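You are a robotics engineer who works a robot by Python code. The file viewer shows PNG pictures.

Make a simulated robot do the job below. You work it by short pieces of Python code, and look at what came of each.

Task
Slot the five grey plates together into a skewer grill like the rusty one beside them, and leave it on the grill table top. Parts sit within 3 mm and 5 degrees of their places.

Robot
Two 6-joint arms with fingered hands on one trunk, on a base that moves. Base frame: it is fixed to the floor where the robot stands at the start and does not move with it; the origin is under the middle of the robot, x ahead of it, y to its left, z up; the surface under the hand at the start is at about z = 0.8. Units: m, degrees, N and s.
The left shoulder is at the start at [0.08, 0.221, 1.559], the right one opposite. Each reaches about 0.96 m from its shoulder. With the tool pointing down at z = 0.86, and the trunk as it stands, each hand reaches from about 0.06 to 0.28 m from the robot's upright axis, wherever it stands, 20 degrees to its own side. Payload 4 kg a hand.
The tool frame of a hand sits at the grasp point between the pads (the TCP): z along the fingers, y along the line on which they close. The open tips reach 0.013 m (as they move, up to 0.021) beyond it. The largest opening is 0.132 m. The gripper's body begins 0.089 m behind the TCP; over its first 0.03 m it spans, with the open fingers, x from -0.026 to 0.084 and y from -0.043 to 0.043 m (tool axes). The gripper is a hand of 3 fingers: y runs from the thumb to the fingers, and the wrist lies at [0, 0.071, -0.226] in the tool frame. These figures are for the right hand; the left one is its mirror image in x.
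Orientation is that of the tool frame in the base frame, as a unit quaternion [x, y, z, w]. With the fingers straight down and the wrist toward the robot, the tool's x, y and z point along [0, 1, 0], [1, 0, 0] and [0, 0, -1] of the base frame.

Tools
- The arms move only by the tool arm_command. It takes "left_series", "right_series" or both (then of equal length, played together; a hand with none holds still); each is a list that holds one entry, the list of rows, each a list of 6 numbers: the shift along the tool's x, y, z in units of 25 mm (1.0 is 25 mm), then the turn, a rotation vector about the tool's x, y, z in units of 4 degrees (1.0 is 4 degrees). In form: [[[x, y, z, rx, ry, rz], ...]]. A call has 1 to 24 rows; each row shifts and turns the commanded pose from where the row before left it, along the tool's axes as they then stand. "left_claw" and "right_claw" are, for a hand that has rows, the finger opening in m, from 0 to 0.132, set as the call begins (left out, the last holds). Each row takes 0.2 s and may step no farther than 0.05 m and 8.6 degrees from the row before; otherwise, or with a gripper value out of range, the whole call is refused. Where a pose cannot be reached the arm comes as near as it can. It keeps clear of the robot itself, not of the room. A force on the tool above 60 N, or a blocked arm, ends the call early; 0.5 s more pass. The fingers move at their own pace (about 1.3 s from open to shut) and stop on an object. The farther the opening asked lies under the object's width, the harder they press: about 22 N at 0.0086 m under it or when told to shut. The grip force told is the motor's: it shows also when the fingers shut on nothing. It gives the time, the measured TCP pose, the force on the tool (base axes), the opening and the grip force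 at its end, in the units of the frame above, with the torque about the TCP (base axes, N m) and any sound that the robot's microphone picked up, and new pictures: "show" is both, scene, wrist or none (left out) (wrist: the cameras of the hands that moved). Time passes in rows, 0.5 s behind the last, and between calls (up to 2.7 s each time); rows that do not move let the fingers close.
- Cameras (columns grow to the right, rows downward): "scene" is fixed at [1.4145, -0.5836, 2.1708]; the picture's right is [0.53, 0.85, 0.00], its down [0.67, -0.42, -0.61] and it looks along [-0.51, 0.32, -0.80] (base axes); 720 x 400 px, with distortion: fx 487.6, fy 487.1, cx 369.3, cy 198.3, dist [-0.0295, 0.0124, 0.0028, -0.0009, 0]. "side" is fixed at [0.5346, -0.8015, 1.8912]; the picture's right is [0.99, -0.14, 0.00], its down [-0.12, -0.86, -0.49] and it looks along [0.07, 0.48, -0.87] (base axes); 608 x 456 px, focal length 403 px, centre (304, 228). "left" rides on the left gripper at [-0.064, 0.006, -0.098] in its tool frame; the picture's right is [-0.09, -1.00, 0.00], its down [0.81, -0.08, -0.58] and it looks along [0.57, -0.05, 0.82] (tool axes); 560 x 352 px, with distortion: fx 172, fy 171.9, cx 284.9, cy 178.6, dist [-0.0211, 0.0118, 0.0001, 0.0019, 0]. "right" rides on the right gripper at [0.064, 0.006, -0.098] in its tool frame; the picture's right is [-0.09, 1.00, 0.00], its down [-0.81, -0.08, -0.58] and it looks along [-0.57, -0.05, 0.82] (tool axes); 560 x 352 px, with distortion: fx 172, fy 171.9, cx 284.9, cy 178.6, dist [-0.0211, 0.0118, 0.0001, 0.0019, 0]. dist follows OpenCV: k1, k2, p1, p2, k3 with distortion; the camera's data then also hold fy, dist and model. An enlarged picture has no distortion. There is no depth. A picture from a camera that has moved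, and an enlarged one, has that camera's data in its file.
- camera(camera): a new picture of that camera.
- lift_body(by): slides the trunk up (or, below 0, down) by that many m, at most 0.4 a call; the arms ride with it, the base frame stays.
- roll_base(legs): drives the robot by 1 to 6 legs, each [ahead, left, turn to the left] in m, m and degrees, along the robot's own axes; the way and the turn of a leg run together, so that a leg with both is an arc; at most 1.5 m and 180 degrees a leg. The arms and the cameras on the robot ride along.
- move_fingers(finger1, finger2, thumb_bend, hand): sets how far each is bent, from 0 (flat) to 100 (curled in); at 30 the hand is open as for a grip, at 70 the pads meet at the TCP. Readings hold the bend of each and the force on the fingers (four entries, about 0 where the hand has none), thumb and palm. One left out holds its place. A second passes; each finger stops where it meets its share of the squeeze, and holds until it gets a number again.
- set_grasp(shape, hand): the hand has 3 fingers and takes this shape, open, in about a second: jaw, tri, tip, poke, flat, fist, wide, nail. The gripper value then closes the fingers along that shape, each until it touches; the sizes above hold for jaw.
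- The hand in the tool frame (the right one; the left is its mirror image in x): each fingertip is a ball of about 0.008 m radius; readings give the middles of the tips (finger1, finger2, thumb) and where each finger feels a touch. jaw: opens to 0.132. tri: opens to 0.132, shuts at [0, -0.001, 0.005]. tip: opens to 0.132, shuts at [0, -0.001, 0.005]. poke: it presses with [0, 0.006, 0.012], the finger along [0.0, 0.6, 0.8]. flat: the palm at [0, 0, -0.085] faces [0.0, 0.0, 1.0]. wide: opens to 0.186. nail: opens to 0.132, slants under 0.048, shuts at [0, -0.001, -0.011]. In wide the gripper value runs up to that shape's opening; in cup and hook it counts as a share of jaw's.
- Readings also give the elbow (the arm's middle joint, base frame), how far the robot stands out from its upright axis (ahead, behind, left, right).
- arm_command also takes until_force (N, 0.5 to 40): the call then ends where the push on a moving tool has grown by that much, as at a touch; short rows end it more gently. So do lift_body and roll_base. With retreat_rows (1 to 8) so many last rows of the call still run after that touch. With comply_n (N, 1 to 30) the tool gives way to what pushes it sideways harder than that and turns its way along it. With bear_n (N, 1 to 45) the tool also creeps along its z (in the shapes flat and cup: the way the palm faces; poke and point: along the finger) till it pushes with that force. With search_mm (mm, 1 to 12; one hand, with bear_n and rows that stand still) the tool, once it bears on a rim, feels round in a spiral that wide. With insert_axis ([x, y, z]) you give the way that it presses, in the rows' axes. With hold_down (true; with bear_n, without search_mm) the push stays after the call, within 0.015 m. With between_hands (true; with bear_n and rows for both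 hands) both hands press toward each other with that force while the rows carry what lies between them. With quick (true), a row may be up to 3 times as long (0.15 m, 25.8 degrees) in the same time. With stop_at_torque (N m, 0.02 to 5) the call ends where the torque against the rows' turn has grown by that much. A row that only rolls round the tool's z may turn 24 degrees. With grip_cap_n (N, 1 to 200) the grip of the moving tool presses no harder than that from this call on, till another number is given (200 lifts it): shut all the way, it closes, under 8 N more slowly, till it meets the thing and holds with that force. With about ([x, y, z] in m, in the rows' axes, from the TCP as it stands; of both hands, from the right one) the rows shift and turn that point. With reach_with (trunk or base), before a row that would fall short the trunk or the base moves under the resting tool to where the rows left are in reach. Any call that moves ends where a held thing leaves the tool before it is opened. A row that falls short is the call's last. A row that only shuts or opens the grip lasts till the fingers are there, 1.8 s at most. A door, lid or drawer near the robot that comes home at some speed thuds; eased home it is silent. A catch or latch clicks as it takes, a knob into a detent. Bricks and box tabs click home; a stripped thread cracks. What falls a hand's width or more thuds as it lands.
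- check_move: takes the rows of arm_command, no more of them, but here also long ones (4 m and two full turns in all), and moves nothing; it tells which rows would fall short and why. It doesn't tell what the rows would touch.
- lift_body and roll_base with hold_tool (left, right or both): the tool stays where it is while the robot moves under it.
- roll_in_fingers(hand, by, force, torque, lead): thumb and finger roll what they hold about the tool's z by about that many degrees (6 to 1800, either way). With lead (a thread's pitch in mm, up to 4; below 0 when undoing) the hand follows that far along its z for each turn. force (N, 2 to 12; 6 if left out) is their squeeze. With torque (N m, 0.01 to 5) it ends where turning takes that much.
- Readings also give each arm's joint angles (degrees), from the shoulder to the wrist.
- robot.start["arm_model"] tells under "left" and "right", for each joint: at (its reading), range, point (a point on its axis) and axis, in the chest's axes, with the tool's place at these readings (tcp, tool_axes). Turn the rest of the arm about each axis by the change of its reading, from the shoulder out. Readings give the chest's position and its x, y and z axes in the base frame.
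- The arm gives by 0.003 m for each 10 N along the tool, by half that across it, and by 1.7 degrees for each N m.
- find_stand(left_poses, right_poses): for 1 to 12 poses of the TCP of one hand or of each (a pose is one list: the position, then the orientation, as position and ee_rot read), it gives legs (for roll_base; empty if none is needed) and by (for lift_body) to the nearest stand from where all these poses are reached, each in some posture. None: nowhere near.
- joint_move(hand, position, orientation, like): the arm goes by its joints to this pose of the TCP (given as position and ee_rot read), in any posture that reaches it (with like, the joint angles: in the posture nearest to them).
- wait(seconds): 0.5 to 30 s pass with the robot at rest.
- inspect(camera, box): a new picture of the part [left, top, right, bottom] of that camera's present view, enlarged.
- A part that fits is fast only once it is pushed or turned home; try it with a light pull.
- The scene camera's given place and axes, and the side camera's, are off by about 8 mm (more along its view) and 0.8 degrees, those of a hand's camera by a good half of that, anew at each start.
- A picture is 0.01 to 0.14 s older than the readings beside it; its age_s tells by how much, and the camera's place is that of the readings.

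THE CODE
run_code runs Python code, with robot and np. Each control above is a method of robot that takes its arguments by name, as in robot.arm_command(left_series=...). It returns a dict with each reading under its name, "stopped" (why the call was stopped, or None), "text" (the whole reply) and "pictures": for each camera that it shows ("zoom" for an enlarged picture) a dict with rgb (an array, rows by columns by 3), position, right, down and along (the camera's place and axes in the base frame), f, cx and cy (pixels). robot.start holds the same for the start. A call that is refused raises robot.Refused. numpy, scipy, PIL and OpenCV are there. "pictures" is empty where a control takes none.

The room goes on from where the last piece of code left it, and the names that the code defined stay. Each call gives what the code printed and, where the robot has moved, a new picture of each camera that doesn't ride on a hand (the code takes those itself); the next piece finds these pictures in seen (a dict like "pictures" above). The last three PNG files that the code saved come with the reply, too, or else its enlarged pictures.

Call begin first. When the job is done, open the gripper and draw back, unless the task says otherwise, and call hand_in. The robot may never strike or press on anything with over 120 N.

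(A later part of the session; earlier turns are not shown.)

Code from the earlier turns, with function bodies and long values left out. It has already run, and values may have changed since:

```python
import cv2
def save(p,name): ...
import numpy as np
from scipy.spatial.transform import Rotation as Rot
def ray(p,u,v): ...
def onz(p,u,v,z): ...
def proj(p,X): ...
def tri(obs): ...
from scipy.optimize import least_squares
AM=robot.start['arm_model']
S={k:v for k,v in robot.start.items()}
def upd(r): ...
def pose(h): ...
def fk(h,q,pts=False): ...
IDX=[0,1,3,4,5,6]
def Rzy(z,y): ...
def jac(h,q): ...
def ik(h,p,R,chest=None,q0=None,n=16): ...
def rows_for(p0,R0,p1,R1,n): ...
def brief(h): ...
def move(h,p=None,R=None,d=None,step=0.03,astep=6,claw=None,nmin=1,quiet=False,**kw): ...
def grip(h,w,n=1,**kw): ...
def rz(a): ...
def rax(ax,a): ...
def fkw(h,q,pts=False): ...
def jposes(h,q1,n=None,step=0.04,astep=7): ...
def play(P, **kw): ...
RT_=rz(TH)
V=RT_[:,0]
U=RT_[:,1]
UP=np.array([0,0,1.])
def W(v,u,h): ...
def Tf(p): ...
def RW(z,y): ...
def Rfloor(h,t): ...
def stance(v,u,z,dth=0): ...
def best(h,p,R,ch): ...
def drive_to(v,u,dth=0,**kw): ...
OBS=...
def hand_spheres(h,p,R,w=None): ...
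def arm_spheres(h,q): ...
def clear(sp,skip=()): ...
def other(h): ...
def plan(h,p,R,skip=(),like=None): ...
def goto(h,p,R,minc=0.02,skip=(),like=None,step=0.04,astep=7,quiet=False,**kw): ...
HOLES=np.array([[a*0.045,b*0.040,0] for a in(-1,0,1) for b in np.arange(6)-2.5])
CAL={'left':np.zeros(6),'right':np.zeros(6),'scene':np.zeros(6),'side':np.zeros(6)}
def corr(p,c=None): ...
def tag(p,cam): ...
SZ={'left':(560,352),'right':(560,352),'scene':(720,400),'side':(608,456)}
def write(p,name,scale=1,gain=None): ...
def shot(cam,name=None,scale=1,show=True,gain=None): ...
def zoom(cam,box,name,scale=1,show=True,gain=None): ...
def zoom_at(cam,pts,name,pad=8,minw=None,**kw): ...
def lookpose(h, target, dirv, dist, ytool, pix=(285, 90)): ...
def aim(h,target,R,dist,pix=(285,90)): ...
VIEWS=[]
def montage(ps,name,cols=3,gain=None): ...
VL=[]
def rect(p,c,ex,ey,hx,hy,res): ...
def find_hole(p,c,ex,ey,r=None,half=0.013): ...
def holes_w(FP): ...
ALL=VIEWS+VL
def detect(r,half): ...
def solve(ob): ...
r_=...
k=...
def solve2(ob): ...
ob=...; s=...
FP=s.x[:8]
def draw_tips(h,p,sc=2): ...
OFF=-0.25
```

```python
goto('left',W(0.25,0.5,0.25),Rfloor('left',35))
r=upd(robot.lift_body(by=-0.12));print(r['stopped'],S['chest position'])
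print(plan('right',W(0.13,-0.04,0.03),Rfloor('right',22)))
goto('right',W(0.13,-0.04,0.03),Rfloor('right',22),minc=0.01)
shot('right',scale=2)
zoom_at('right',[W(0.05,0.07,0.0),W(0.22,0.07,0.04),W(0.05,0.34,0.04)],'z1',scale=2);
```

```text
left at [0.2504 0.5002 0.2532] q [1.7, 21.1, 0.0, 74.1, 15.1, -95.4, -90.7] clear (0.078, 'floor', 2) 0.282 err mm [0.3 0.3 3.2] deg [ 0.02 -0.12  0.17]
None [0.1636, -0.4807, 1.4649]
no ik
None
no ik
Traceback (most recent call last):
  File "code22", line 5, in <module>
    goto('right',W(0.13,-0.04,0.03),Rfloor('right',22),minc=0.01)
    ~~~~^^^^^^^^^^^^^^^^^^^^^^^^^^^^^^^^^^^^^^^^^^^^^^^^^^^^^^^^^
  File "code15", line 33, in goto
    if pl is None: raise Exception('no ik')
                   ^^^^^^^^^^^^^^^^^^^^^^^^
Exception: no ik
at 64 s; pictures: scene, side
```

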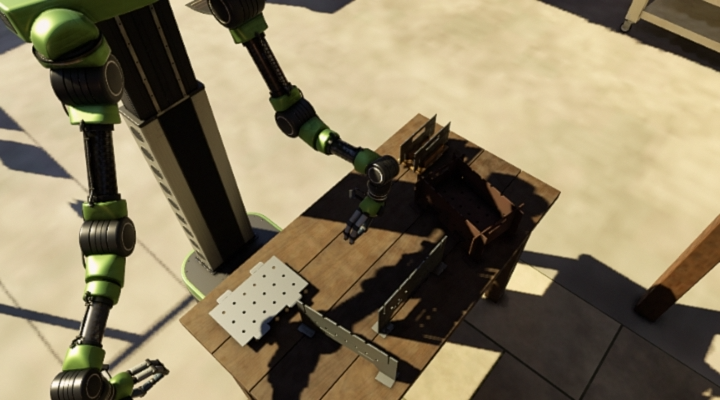

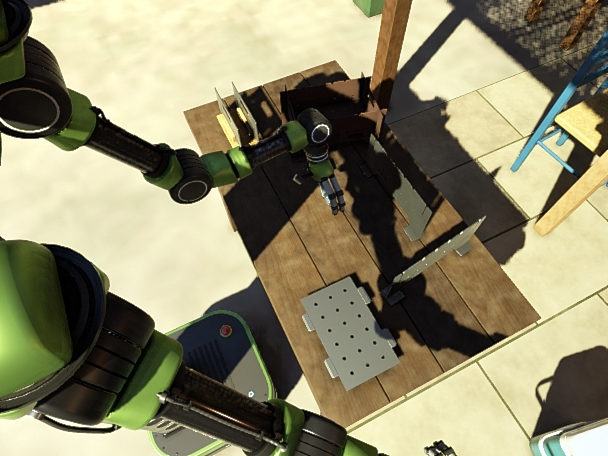

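```python
goto('left',W(0.15,0.45,0.04),Rfloor('left',12),minc=0.008) if plan('left',W(0.15,0.45,0.04),Rfloor('left',12))[1][0]>0.008 else goto('left',W(0.15,0.45,0.055),Rfloor('left',12),minc=0.008)
shot('left',scale=2)
zoom_at('left',[W(0.04,0.34,0.0),W(0.23,0.34,0.04),W(0.04,0.07,0.04)],'z1',scale=2,gain=0.6);
```

```text
Traceback (most recent call last):
  File "code23", line 2, in <module>
    goto('left',W(0.15,0.45,0.04),Rfloor('left',12),minc=0.008) if plan('left',W(0.15,0.45,0.04),Rfloor('left',12))[1][0]>0.008 else goto('left',W(0.15,0.45,0.055),Rfloor('left',12),minc=0.008)
                                                                                                                                     ~~~~^^^^^^^^^^^^^^^^^^^^^^^^^^^^^^^^^^^^^^^^^^^^^^^^^^^^^^^^
  File "code15", line 35, in goto
    if cl[0]<minc or ca<0.015: raise Exception(f'clearance {pl}')
                               ^^^^^^^^^^^^^^^^^^^^^^^^^^^^^^^^^^
Exception: clearance (array([   4.,   10.,    0.,   63.,   39.,  -80., -104.]), (0.0, 'table', 5), 0.506)
at 64 s; pictures: none, as the robot has not moved
```

```python
goto('left',W(0.15,0.50,0.066),Rfloor('left',12),minc=0.008)
shot('left',scale=2)
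zoom_at('left',[W(0.04,0.34,0.0),W(0.23,0.34,0.04),W(0.04,0.07,0.04)],'z1',scale=2,gain=0.6);
```

```text
left at [0.15   0.4975 0.0647] q [10.4, 9.7, 0.0, 65.8, 37.7, -85.2, -107.5] clear (0.009, 'table', 5) 0.506 err mm [ 0.7 -2.4 -1.3] deg [-0.33 -0.05  0.11]
at 65 s; pictures: scene, side, left.png, z1.png
```

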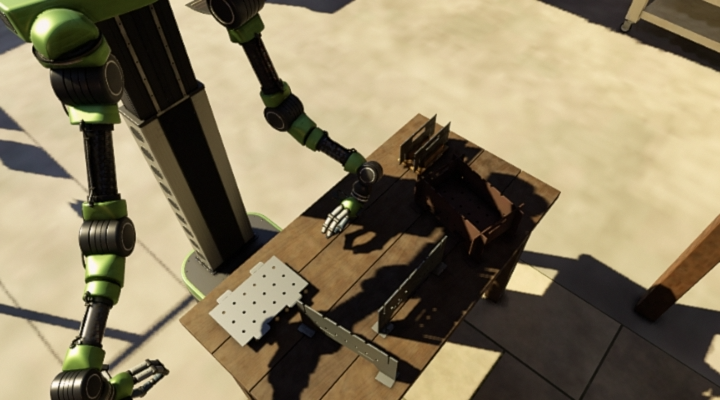

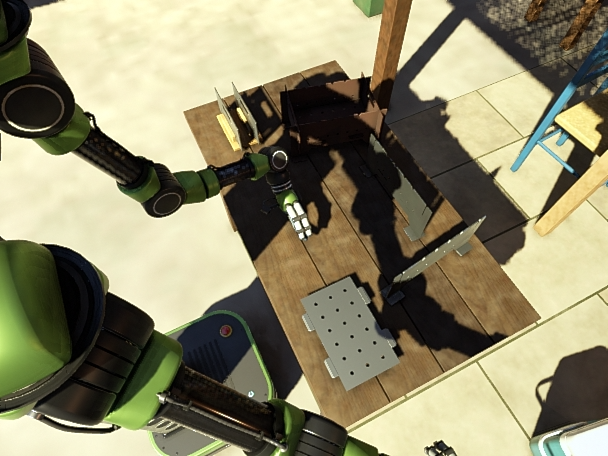

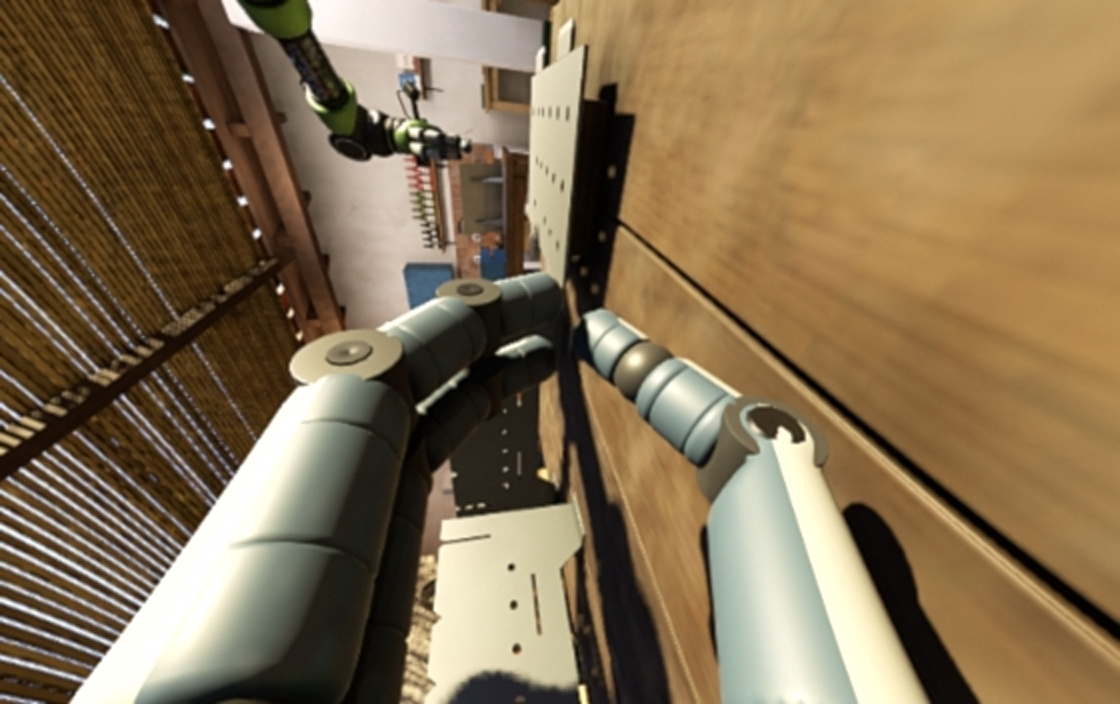

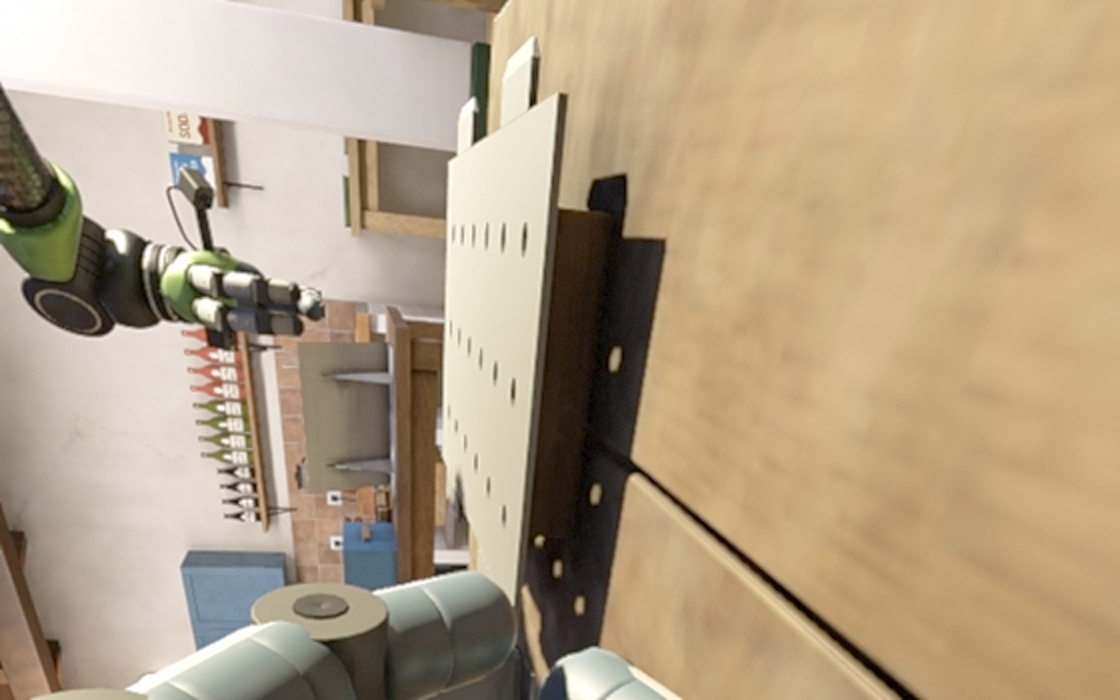

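```python
move('left',W(0.22,0.50,0.09),Rfloor('left',30),quiet=True)
goto('left',W(0.25,0.50,0.05),Rfloor('left',62),minc=0.01)
r=move('left',d=[0,0,-0.05],step=0.003,until_force=2)
p,R=pose('left');print('tips',[Tf(p+R@np.array(t)) for t in S['left_fingertips']],S['left_finger forces'])
move('left',d=[0,0,0.07],quiet=True)
AC=W(0.476,0.52,0.07)
VA=[]
for k,(yaw,t,dist,pix) in enumerate([(25,30,0.24,(285,70)),(10,25,0.27,(285,90)),(40,45,0.24,(330,70))]):
    R=rz(yaw)@Rfloor('left',t);p=aim('left',AC,R,dist,pix);print(Tf(p))
    try: goto('left',p,R,minc=0.012)
    except Exception as e: print(k,e);continue
    upd(robot.wait(seconds=0.5))
    VA.append(shot('left','_',show=False))
montage(VA,'m')
```

```text
left at [0.2503 0.502  0.0515] q [-9.2, 22.8, 0.0, 65.1, -11.8, -89.5, -81.1] clear (0.036, 'table', 2) 0.467 err mm [-0.3  2.   1.5] deg [ 0.03 -0.15  0.13]
STOPPED stopped in row 12 (left hand): the force on the tool changed by as much as was asked; the commanded pose now lies on the row's line, as far along as the tool got
left p [ 0.6972 -0.2041  0.8185] z [ 0.1445 -0.4467 -0.883 ] y [ 0.2693 -0.8409  0.4695] F [0.0, -0.3, 1.6] T [0.03, 0.04, 0.02] w 0.0028 gf 0.1 q [-9.2, 23.9, 0.0, 58.0, -11.9, -83.7, -79.9]
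  err mm [ 0.3  1.4 19. ] deg [-0.0128  0.0824 -0.1372] | 9496, 0.0015], [0.0032, -0.0005, 1.0]] stopped in row 12 (left hand): the force on the tool changed by as much as was asked; the commanded pose now lies on the row's line, as far along as the tool got
tips [array([0.2396, 0.4913, 0.0202]), array([0.2632, 0.492 , 0.0199]), array([0.2515, 0.5101, 0.0125])] [0.0, 0.0, 0.0, 0.1, 0.7, 0.1]
[0.4701 0.656  0.1356]
no ik
0 no ik
[0.4761 0.6777 0.1381]
no ik
1 no ik
[0.4785 0.6058 0.1986]
no ik
2 no ik
Traceback (most recent call last):
  File "code25", line 15, in <module>
    montage(VA,'m')
    ~~~~~~~^^^^^^^^
  File "code17", line 51, in montage
    ims=[np.asarray(p['rgb'] if isinstance(p,dict) else p).astype(np.uint8) for p in ps];H=max(i.shape[0] for i in ims);Wd=max(i.shape[1] for i in ims)
                                                                                           ~~~^^^^^^^^^^^^^^^^^^^^^^^^^
ValueError: max() iterable argument is empty
at 72 s; pictures: scene, side
```

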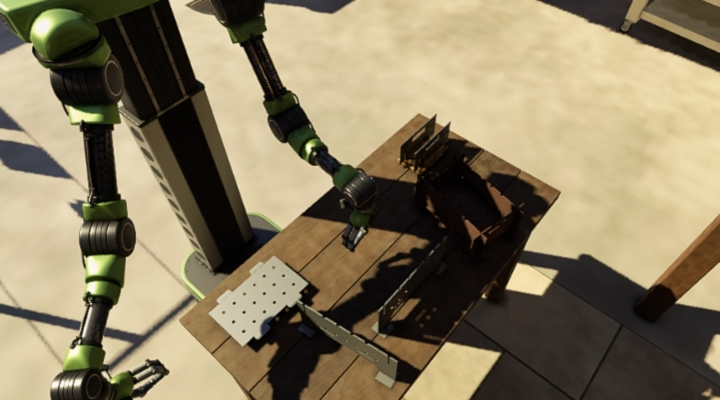

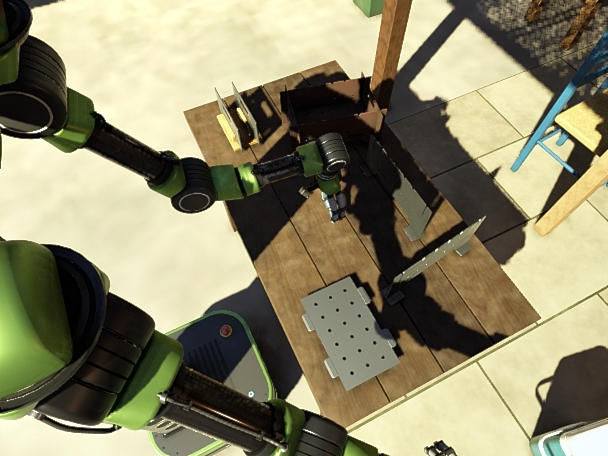

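```python
def Rcam(h):
    s=1 if h=='right' else -1
    M=np.array([[-0.09,s*1.0,0],[-s*0.81,-0.08,-0.58],[-s*0.57,-0.05,0.82]]).T
    if h=='left': M=np.array([[-0.09,-1.0,0],[0.81,-0.08,-0.58],[0.57,-0.05,0.82]]).T
    u,_,vt=np.linalg.svd(M);return np.array([s*0.064,0.006,-0.098]),u@vt
def view(h,target,campos,pix=(285,85),rolls=range(0,360,15),minc=0.015,skip=(),go=True):
    c,Rc=Rcam(h);d=np.array(target)-campos;d/=np.linalg.norm(d)
    v=Rc@np.array([(pix[0]-285)/172,(pix[1]-178.6)/172,1]);v/=np.linalg.norm(v)
    R0=Rot.align_vectors([d],[v])[0].as_matrix();q0=np.array(S[h+'_joint angles']);cand=[]
    rg=np.array(AM[h]['range'])[IDX]
    for a in rolls:
        R=rax(d,a)@R0;p=np.array(campos)-R@c
        if clear(hand_spheres(h,p,R),skip)[0]<minc: continue
        for q in (ik(h,p,R,q0=q0) or ik(h,p,R,n=4)):
            if np.sign(q[5])!=np.sign(q0[5]) or abs(q[5])<15: continue
            mg=min((q[IDX]-rg[:,0]).min(),(rg[:,1]-q[IDX]).min())
            if mg>3 and q[3]>20: cand.append((np.abs(q-q0).sum()-3*min(mg,20),a,p,R,q))
    for _,a,p,R,q in sorted(cand,key=lambda x:x[0]):
        pl=plan(h,p,R,skip,like=q)
        if pl and pl[1][0]>=minc and pl[2]>0.02:
            if go: goto(h,p,R,minc=minc,skip=skip,like=q);upd(robot.wait(seconds=0.5))
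            return p,R
    print('no view',len(cand));return None
VA=[]
for cp in [W(0.27,0.52,0.13),W(0.28,0.40,0.2),W(0.27,0.62,0.2)]:
    if view('left',AC,cp): VA.append(shot('left','_',show=False));VA.append(zoom_at('left',[W(0.476,u,h) for u in(0.36,0.68) for h in(0,0.15)],'_',show=False))
montage(VA,'m',2)
```

```text
left at [0.3718 0.5724 0.108 ] q [-6.2, 10.5, 0.0, 75.8, -9.6, -53.4, -5.6] clear (0.056, 'table', 5) 0.464 err mm [-1.4  0.1 -1.1] deg [-0.1   0.27 -0.13]
left at [0.3242 0.4768 0.1256] q [-25.1, 11.8, 0.0, 80.3, -9.1, -60.4, 70.2] clear (0.065, 'table', 5) 0.377 err mm [ 1.9 -1.5  1. ] deg [ 0.18 -0.19 -0.14]
left at [0.3855 0.6062 0.1799] q [1.7, 16.3, 0.0, 85.0, -12.3, -64.1, -66.4] clear (0.067, 'A', 2) 0.375 err mm [ 0.2  2.  -1.6] deg [0.06 0.24 0.12]
at 84 s; pictures: scene, side, m.png
```

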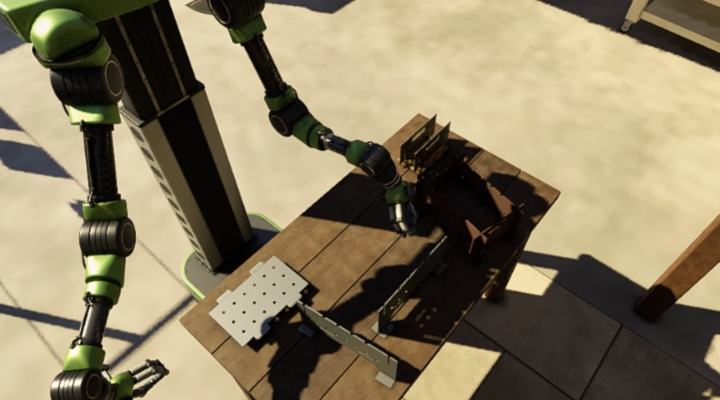

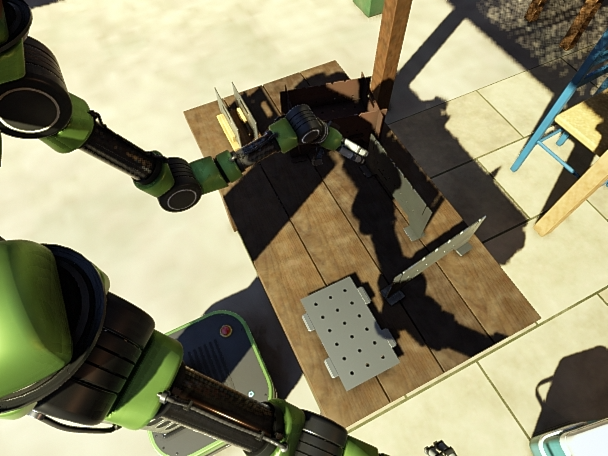

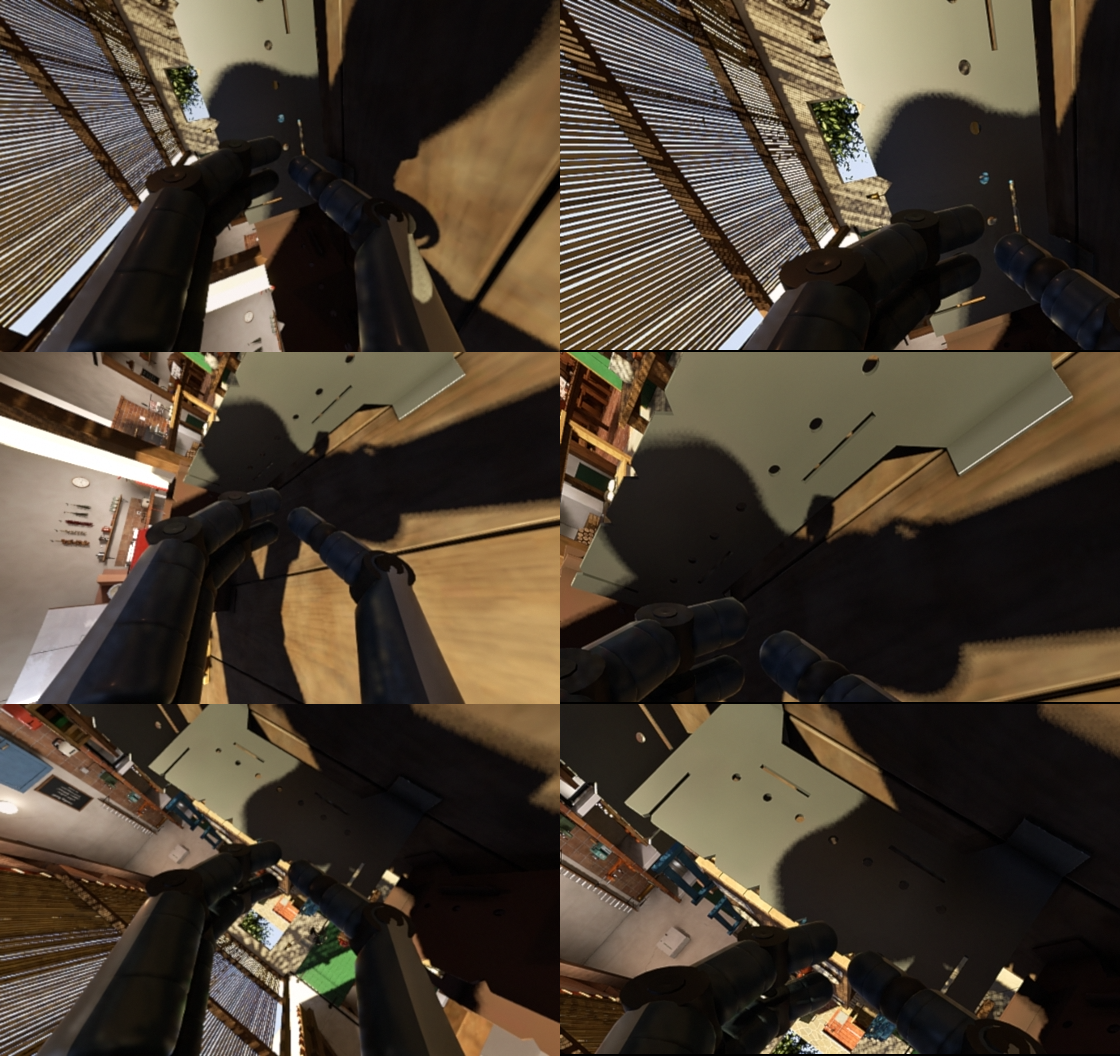

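```python
def tiles(cam,pts,maxw=150):
    p=shot(cam,'_',show=False);w,h=SZ[cam];X=np.array(pts)
    X=X[(X-p['position'])@p['along']>0.01]
    uv=proj(p,X);uv=uv[(uv[:,0]>0)&(uv[:,0]<w)&(uv[:,1]>0)&(uv[:,1]<h)]
    out=[p];tw,th=maxw,maxw*h/w
    while len(uv):
        a=uv[np.argmin(uv[:,1])];band=uv[uv[:,1]<a[1]+th-14];x0=band[:,0].min()
        x0=min(max(x0-6,0),w-tw);y0=min(max(a[1]-6,0),h-th)
        out.append(zoom(cam,[x0,y0,x0+tw,y0+th],'_',show=False))
        m=(uv[:,0]<=x0+tw-(0 if x0+tw>=w-1 else 7))&(uv[:,0]>=x0)&(uv[:,1]<=y0+th-(0 if y0+th>=h-1 else 7));uv=uv[~m]
    return out
def grid(c,ex,ey,hx,hy,n=25): return [np.array(c)+ex*a+ey*b for a in np.linspace(-hx,hx,n) for b in np.linspace(-hy,hy,n)]
def rectm(ps,c,ex,ey,hx,hy,res,gain=0.6,ticks=0.01):
    M=None
    for p in ps:
        im,ok,xs,ys=rect(corr(p),c,ex,ey,hx,hy,res)
        if M is None: M=np.zeros_like(im)
        M[ok]=im[ok]
    M=(255*(M/255.)**gain).astype(np.uint8)
    if ticks:
        for k in range(-50,51):
            x=int(round((k*ticks+hx)/res));y=int(round((k*ticks+hy)/res));L=10 if k%5==0 else 5;col=(255,0,0) if k else (0,255,255)
            cv2.line(M,(x,0),(x,L),col,1);cv2.line(M,(0,y),(L,y),col,1)
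    return M
view('left',AC,W(0.27,0.52,0.12),pix=(285,100));grip('left',0.09)
Ac=W(0.470,0.525,0.078)
T1=tiles('left',grid(Ac,U,UP,0.17,0.085));print(len(T1))
montage([rectm(T1,Ac,-U,-UP,0.18,0.09,0.0003)],'m',1)
```

```text
left at [0.3768 0.5636 0.1023] q [-5.9, 11.1, 0.0, 72.5, -8.2, -47.8, -9.7] clear (0.052, 'table', 5) 0.486 err mm [-0.1 -0.7 -0.6] deg [ 0.25 -0.06  0.14]
left p [ 0.7984 -0.108   0.9002] z [ 0.9555  0.1202 -0.2695] y [ 0.29   -0.2141  0.9328] F [-0.1, 0.1, -0.2] T [0.0, 0.01, -0.03] w 0.0881 gf 0.1 q [-5.8, 11.1, 0.0, 72.5, -8.2, -47.8, -9.8]
  bend [43.0, 43.0, 43.0] ff [0.0, 0.0, 0.0, 0.0, 0.0, 0.0] tips [[-0.0118, 0.0517, 0.0055], [0.0124, 0.0519, 0.0049], [0.0004, -0.054, 0.0034]] None
7
at 88 s; pictures: scene, side, m.png
```

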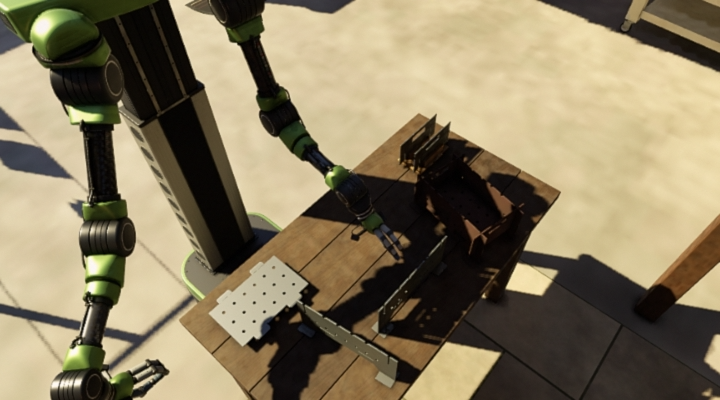

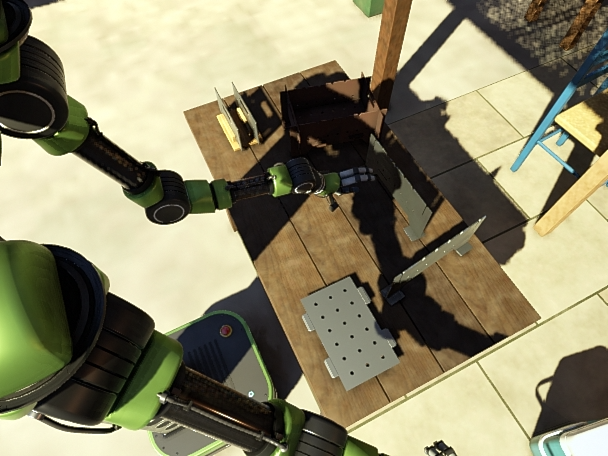

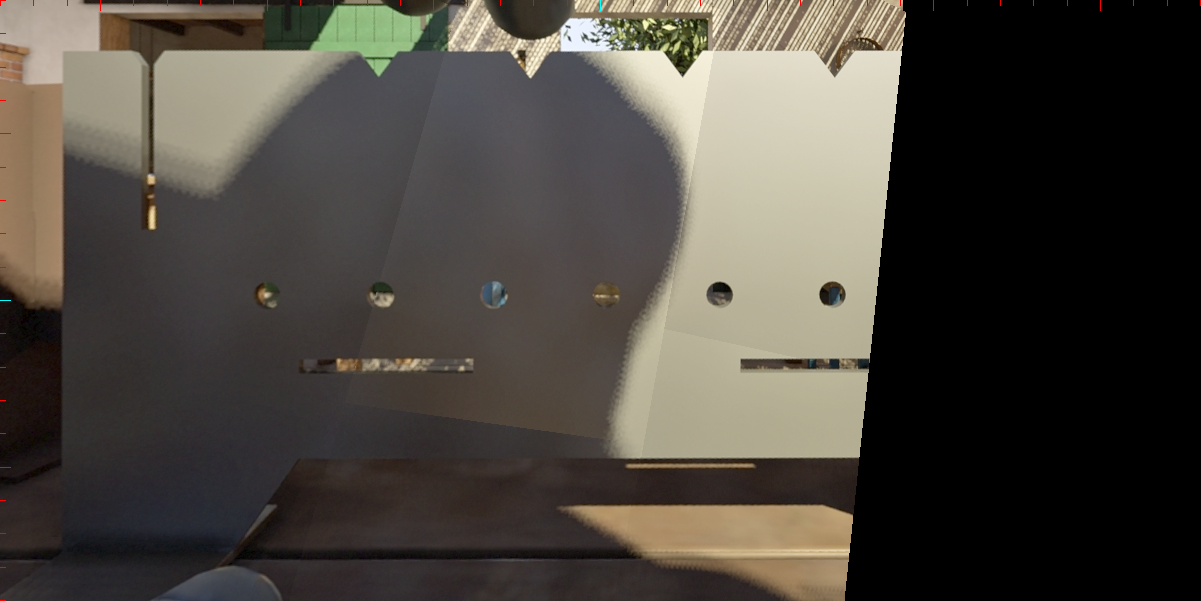

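```python
OBS['table']=([0.325,0.59,-0.396],[0.325,0.59,0.4],0)
grip('left',0.04)
for ch in [(-0.345,0.405,1.465),(-0.25,0.405,1.465),(-0.25,0.405,1.35)]:
    c=stance(*ch);print(ch)
    for tl in(0,20,-20):
        R=rax(V,tl)@RW([0,0,-1],[-1,0,0])
        print(' A',tl,best('left',W(0.472,0.525,0.118),R,c),best('left',W(0.472,0.525,0.22),R,c),best('left',W(0.09,0.72,0.118),R,c),best('left',W(0.33,0.47,0.118),R,c))
    for y in(1,-1):
        R=rz(7.8)@RW([0,0,-1],[0,y,0]);print(' B',y,best('right',W(0.44,0.265,0.118),R,c),best('left',W(0.44,0.265,0.118),R,c))
    print(' Bdest',best('right',W(0.33,0.47,0.118),RW([0,0,-1],[-1,0,0]),c))
```

```text
left p [ 0.7983 -0.108   0.9002] z [ 0.9555  0.1202 -0.2695] y [ 0.29   -0.2141  0.9328] F [0.6, 0.7, 0.5] T [0.0, 0.02, 0.02] w 0.0392 gf 0.0 q [-5.8, 11.1, 0.0, 72.5, -8.2, -47.8, -9.8]
  bend [58.0, 58.0, 58.0] ff [0.1, 0.0, 0.0, 0.1, 0.0, 0.0] tips [[-0.0126, 0.0268, 0.0055], [0.0116, 0.0271, 0.0049], [0.0006, -0.0285, 0.0042]] None
(-0.345, 0.405, 1.465)
 A 0 [] [[-9, 59, 28, -7, -47, -168]] [[18, -11, 116, 12, -67, 161]] [[-16, 28, 67, -13, -57, -160]]
 A 20 [] [] [[3, -14, 116, -15, -61, 172]] [[-24, 33, 56, -35, -60, -154], [-24, 33, 56, 145, 60, 26]]
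 A -20 [] [[-2, 56, 30, -161, 46, 1]] [[31, -7, 109, 35, -76, 156], [31, -7, 109, -145, 76, -24]] [[-8, 25, 69, 12, -52, -168]]
 B 1 [] []
 B -1 [] []
 Bdest [[-28, 38, 49, -22, -53, -144], [-28, 38, 49, 158, 53, 36]]
(-0.25, 0.405, 1.465)
 A 0 [[-10, 34, 56, -8, -51, -167]] [[-10, 35, 72, -7, -67, -170]] [[26, -26, 127, 18, -66, 152], [26, -26, 127, -162, 66, -28]] [[-20, 13, 89, -14, -64, -158]]
 A 20 [[-17, 39, 45, -33, -53, -157], [-17, 39, 45, 147, 53, 23]] [[-17, 38, 64, -28, -68, -168], [-17, 38, 64, 152, 68, 12]] [[5, -29, 127, -14, -56, 171]] [[-28, 17, 80, -35, -70, -155], [-28, 17, 80, 145, 70, 25]]
 A -20 [[-2, 33, 56, -162, 48, 3]] [[-2, 33, 72, 15, -64, -172]] [[41, -19, 120, 39, -81, 147], [41, -19, 120, -141, 81, -33]] [[-10, 9, 91, 10, -58, -164]]
 B 1 [[-14, 44, 38, -40, -88, -80], [-14, 45, 38, 140, 88, 100]] []
 B -1 [[-1, 45, 37, 40, -88, 80], [-1, 45, 37, -140, 88, -100]] []
 Bdest [[-33, 22, 76, -23, -65, -143], [-33, 22, 76, 157, 65, 37]]
(-0.25, 0.405, 1.35)
 A 0 [[-10, 35, 73, -7, -69, -170]] [[-10, 41, 81, -6, -83, -172]] [[26, -20, 143, 16, -87, 159], [26, -20, 143, -164, 87, -21]] [[-20, 17, 103, -13, -82, -163]]
 A 20 [[-17, 38, 66, -28, -70, -169], [-17, 38, 66, 152, 70, 11]] [[-17, 43, 75, 154, 82, 5]] [[5, -25, 144, -12, -77, 166]] [[-28, 21, 95, -32, -85, -165], [-28, 21, 95, 148, 85, 15]]
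 A -20 [[-2, 34, 74, 15, -66, -171]] [[-2, 39, 82, 14, -80, -168]] [[41, -14, 136, 39, -97, 160], [41, -13, 136, -141, 97, -20]] [[-10, 13, 106, 9, -76, -161]]
 B 1 [[-14, 43, 60, -41, -104, -94], [-14, 43, 60, 139, 104, 86]] [[-26, 55, 37, 35, -71, 118], [-26, 55, 37, -145, 71, -62]]
 B -1 [[-1, 43, 60, 41, -104, 93], [-1, 43, 60, -139, 104, -87]] []
 Bdest [[-33, 25, 90, -21, -81, -150], [-33, 25, 90, 159, 81, 30]]
at 89 s; pictures: scene, side
```

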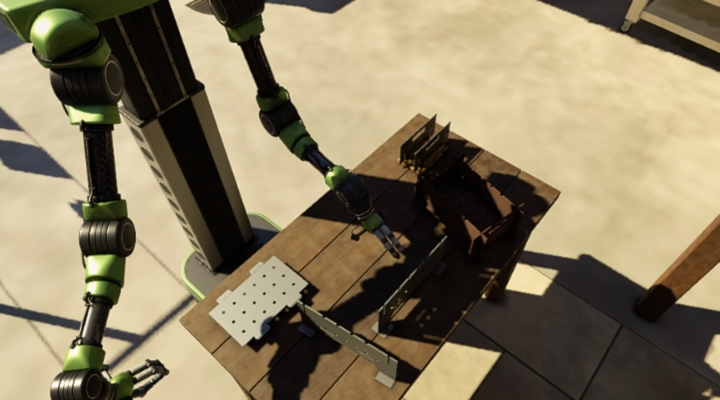

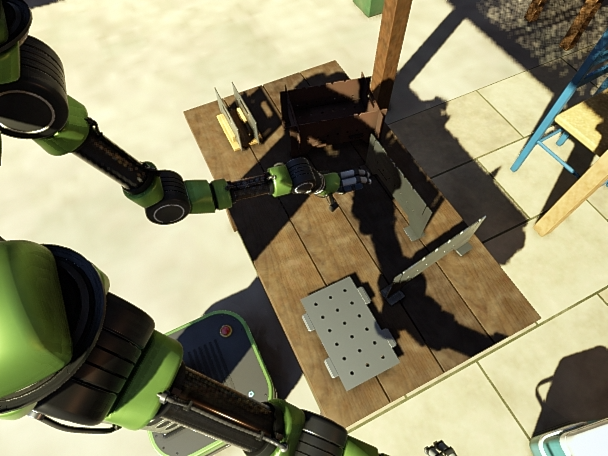

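```python
Rs=RW([0,0,-1],[-1,0,0])
move('left',d=-0.08*V+0.08*UP,quiet=True)
goto('left',W(0.30,0.45,0.25),Rs)
drive_to(-0.25,0.46,until_force=10)
print(plan('left',W(0.472,0.525,0.21),Rs))
goto('left',W(0.472,0.525,0.21),Rs)
shot('left',scale=2,gain=0.7);
```

```text
left at [0.3021 0.4501 0.252 ] q [-19.5, 27.0, 0.0, 91.3, -12.0, -80.0, -162.7] clear (0.127, 'table', 5) 0.4 err mm [1.9 0.7 2. ] deg [-0.41  0.02  0.18]
None robot v,u [-0.2488  0.461 ] 18.6
(array([ -16.,   37.,    0.,   67.,  -11.,  -65., -164.]), (0.054, 'A', 2), 0.403)
left at [0.4692 0.5253 0.2115] q [-16.0, 35.7, 0.0, 69.6, -10.8, -66.5, -163.5] clear (0.054, 'A', 2) 0.403 err mm [-2.7 -0.6  1.5] deg [-0.07 -0.09  0.18]
at 100 s; pictures: scene, side, left.png
```

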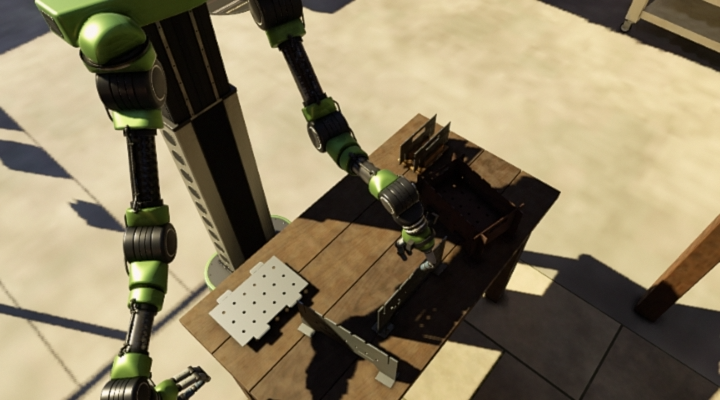

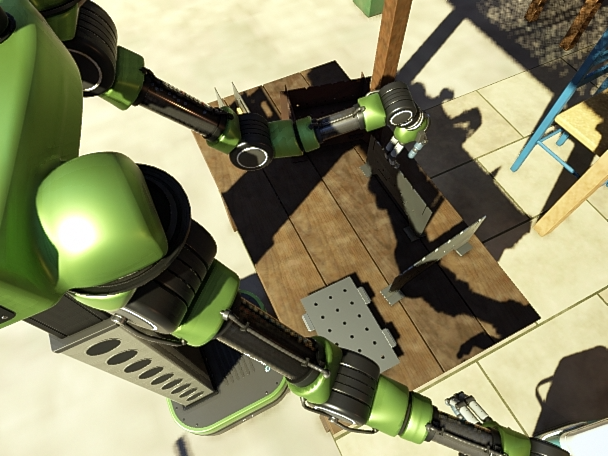

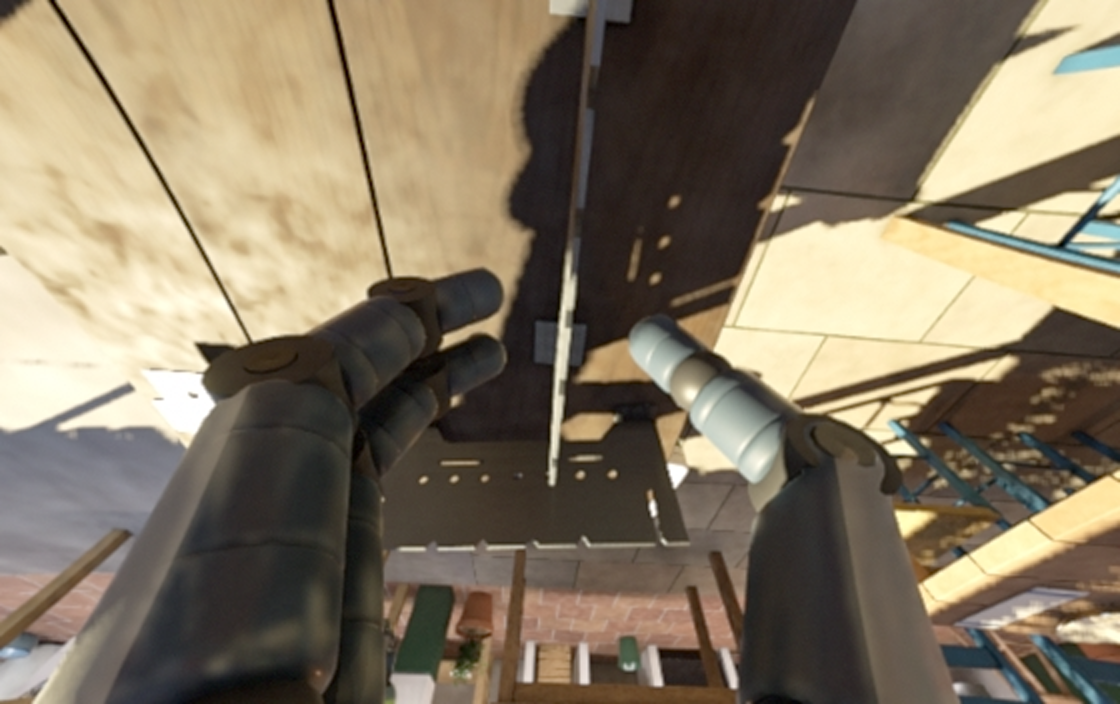

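```python
c=W(0.472,0.523,0.1525)
T2=tiles('left',grid(c,U,V,0.17,0.01)+grid(c-0.146*UP,U,V,0.17,0.03))
montage([rectm(T2,c,-U,-V,0.18,0.02,0.0003),rectm(T2,c-0.146*UP,-U,-V,0.18,0.04,0.0003)],'m',1)
```

```text
at 100 s; pictures: m.png
```

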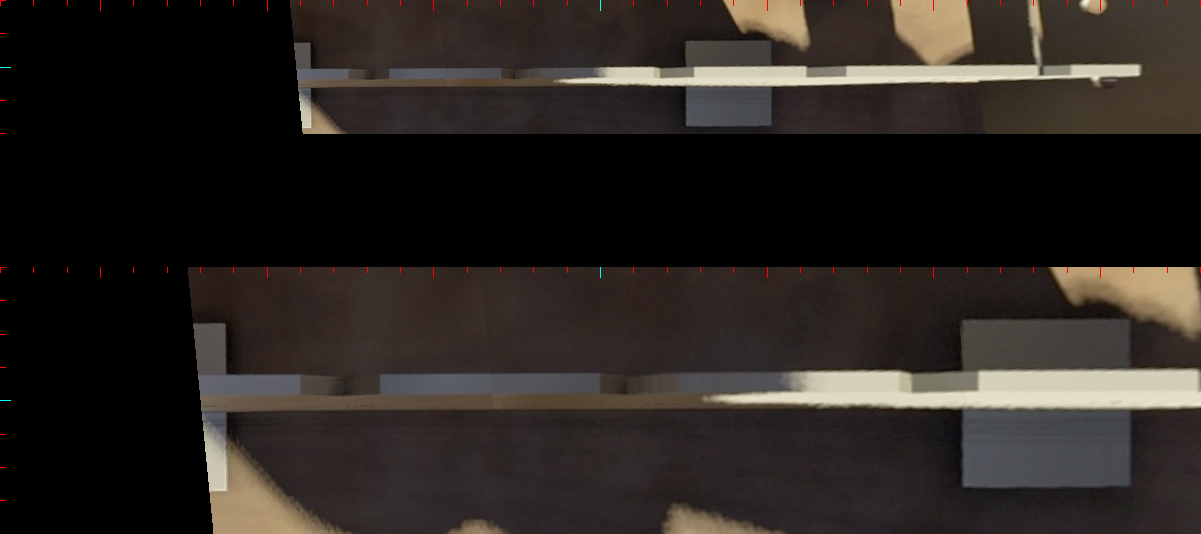

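```python
def meanF(t=1.0,hs=('left','right')):
    r=upd(robot.wait(seconds=t))
    for h in hs: print(h,'meanF(vuh)',np.round(np.array(r[h+'_mean force'])@RT_,2),'T',np.round(np.array(r[h+'_ft_torque'])@RT_,2),'p',Tf(r[h+'_position']),'w',r[h+'_grip_width'],'gf',r[h+'_finger_force'],'ff',r[h+'_finger forces'],'bend',r[h+'_bend'])
    return r
move('left',W(0.470,0.524,0.16),Rs,quiet=True)
move('left',W(0.470,0.524,0.12),Rs,until_force=4)
move('left',W(0.470,0.524,0.12),Rs)
grip('left',0.012);grip('left',0.0,n=4)
meanF(hs=['left'])
move('left',d=0.02*UP,step=0.004)
meanF(hs=['left'])
shot('left',gain=0.7);
```

```text
left p [ 0.9016 -0.1154  0.9164] z [ 0. -0. -1.] y [-0.9507 -0.3102  0.    ] F [-0.1, -0.1, -0.2] T [0.04, 0.05, -0.03] w 0.0389 gf 0.1 q [-15.9, 36.2, 0.0, 53.4, -12.8, -51.2, -159.9]
  err mm [ 2.2835  2.0074 -1.6   ] deg [0.     0.     0.2717] | 
left p [ 0.8989 -0.1168  0.9183] z [-0.0044  0.0007 -1.    ] y [-0.9507 -0.3102  0.004 ] F [0.1, 0.2, -0.6] T [0.0, -0.01, -0.03] w 0.0389 gf 0.0 q [-16.0, 35.6, 0.0, 54.5, -12.7, -51.8, -160.0]
  err mm [-0.4165  0.6074  0.3   ] deg [0.0425 0.2528 0.2717] | 
left p [ 0.8989 -0.1169  0.9183] z [-0.0028 -0.0004 -1.    ] y [-0.9507 -0.3102  0.0028] F [-0.1, -0.5, -0.2] T [-0.02, -0.01, -0.04] w 0.0112 gf 0.0 q [-16.0, 35.6, 0.0, 54.6, -12.7, -51.8, -160.0]
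  bend [66.0, 66.0, 67.0] ff [0.1, 0.0, 0.1, 0.1, 0.1, 0.1] tips [[-0.0123, 0.014, 0.005], [0.0113, 0.0142, 0.005], [-0.0001, -0.0152, 0.0031]] None
left p [ 0.8989 -0.1169  0.9178] z [-0.0016  0.0012 -1.    ] y [-0.9534 -0.3018  0.0012] F [1.7, 1.5, -0.3] T [-0.01, 0.0, 0.03] w 0.0004 gf 21.8 q [-16.0, 35.5, 0.0, 54.7, -12.4, -51.8, -160.6]
  bend [71.0, 71.0, 72.0] ff [9.8, 10.0, 0.0, 0.1, 21.5, 0.0] tips [[-0.0117, 0.0061, 0.0034], [0.0128, 0.0061, 0.0044], [0.0001, -0.0081, 0.0033]] None
left meanF(vuh) [ 1.67 -0.05  0.3 ] T [ 0.01 -0.01 -0.01] p [0.4698 0.5246 0.1198] w 0.0004 gf 22.0 ff [9.7, 10.0, 0.0, 0.1, 21.4, 0.1] bend [71.0, 71.0, 71.0]
left p [ 0.8982 -0.1174  0.9375] z [-0.0016  0.0012 -1.    ] y [-0.9534 -0.3018  0.0012] F [-0.1, -0.6, -10.6] T [-0.01, 0.02, 0.0] w 0.0001 gf 21.9 q [-16.0, 35.0, 0.0, 59.1, -11.8, -55.5, -161.6]
  err mm [-0.7 -0.5 -0.3] deg [0. 0. 0.] | 
left meanF(vuh) [  0.09   0.21 -10.21] T [ 0.01 -0.   -0.03] p [0.4686 0.5243 0.1395] w 0.0001 gf 22.4 ff [9.2, 9.1, 0.0, 0.0, 18.1, 0.0] bend [71.0, 71.0, 71.0]
at 111 s; pictures: scene, side, left.png
```

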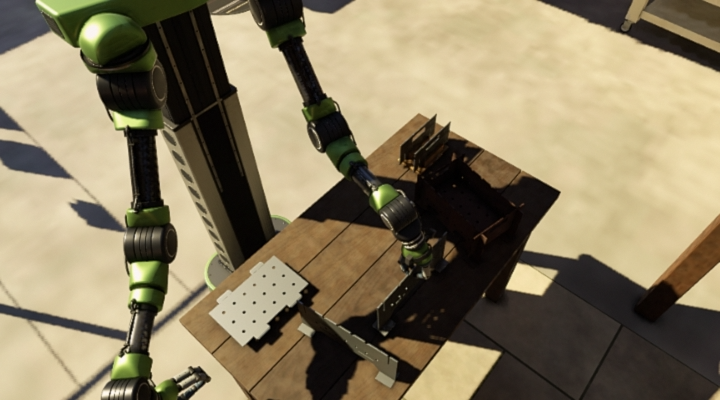

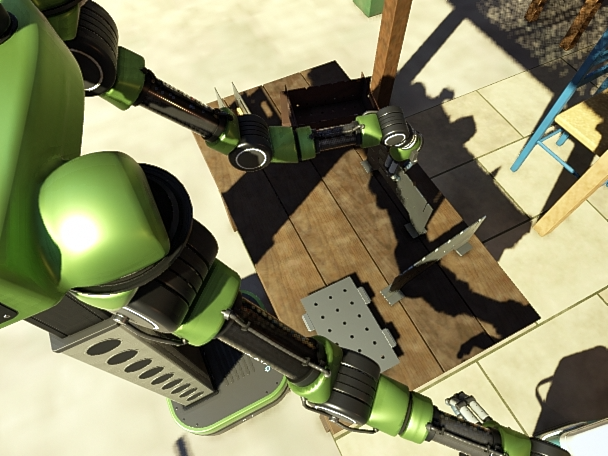

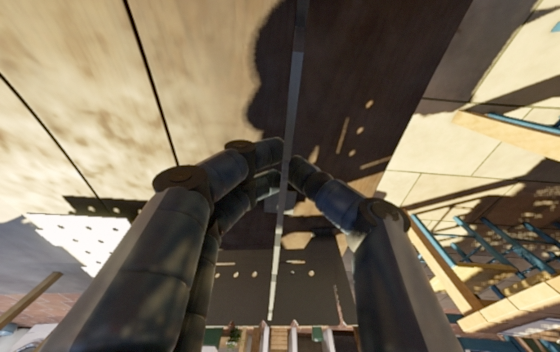

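```python
def chk(h,p1,R1=None,n=6):
    p0,R0=pose(h);R1=R0 if R1 is None else R1;q=S[h+'_joint angles'];rv=Rot.from_matrix(R1@R0.T).as_rotvec();out=[]
    for t in np.linspace(0,1,n+1)[1:]:
        s=ik(h,p0+(np.array(p1)-p0)*t,Rot.from_rotvec(rv*t).as_matrix()@R0,q0=q)
        if not s: print('NO IK at',t);return False
        if np.abs(s[0]-q).max()>45: print('JUMP',t,s[0]);return False
        q=s[0]
    print(h,'ok',q);return True
if chk('left',W(0.06,0.55,0.14),Rs):
    move('left',W(0.25,0.525,0.14),Rs,step=0.015,quiet=True)
    move('left',W(0.06,0.55,0.14),Rs,step=0.015)
    meanF(hs=['left'])
    shot('left',scale=2,gain=0.7)
```

```text
left ok [ -40.  -26.    0.  131.  -25.  -74. -141.]
left p [ 0.502  -0.2189  0.9352] z [ 0.0028  0.0004 -1.    ] y [-0.952  -0.306  -0.0028] F [0.3, 0.5, -10.1] T [-0.03, -0.02, 0.02] w 0.0001 gf 22.1 q [-39.9, -26.3, 0.0, 131.0, -25.4, -73.1, -139.9]
  err mm [ 1.0047 -0.9129 -2.8   ] deg [ 0.0251 -0.1601  0.0189] | 
left meanF(vuh) [  0.24  -0.18 -10.75] T [0.02 0.   0.  ] p [0.0605 0.549  0.137 ] w 0.0001 gf 21.7 ff [8.6, 9.1, 0.0, 0.0, 17.4, 0.1] bend [71.0, 71.0, 70.0]
at 120 s; pictures: scene, side, left.png
```

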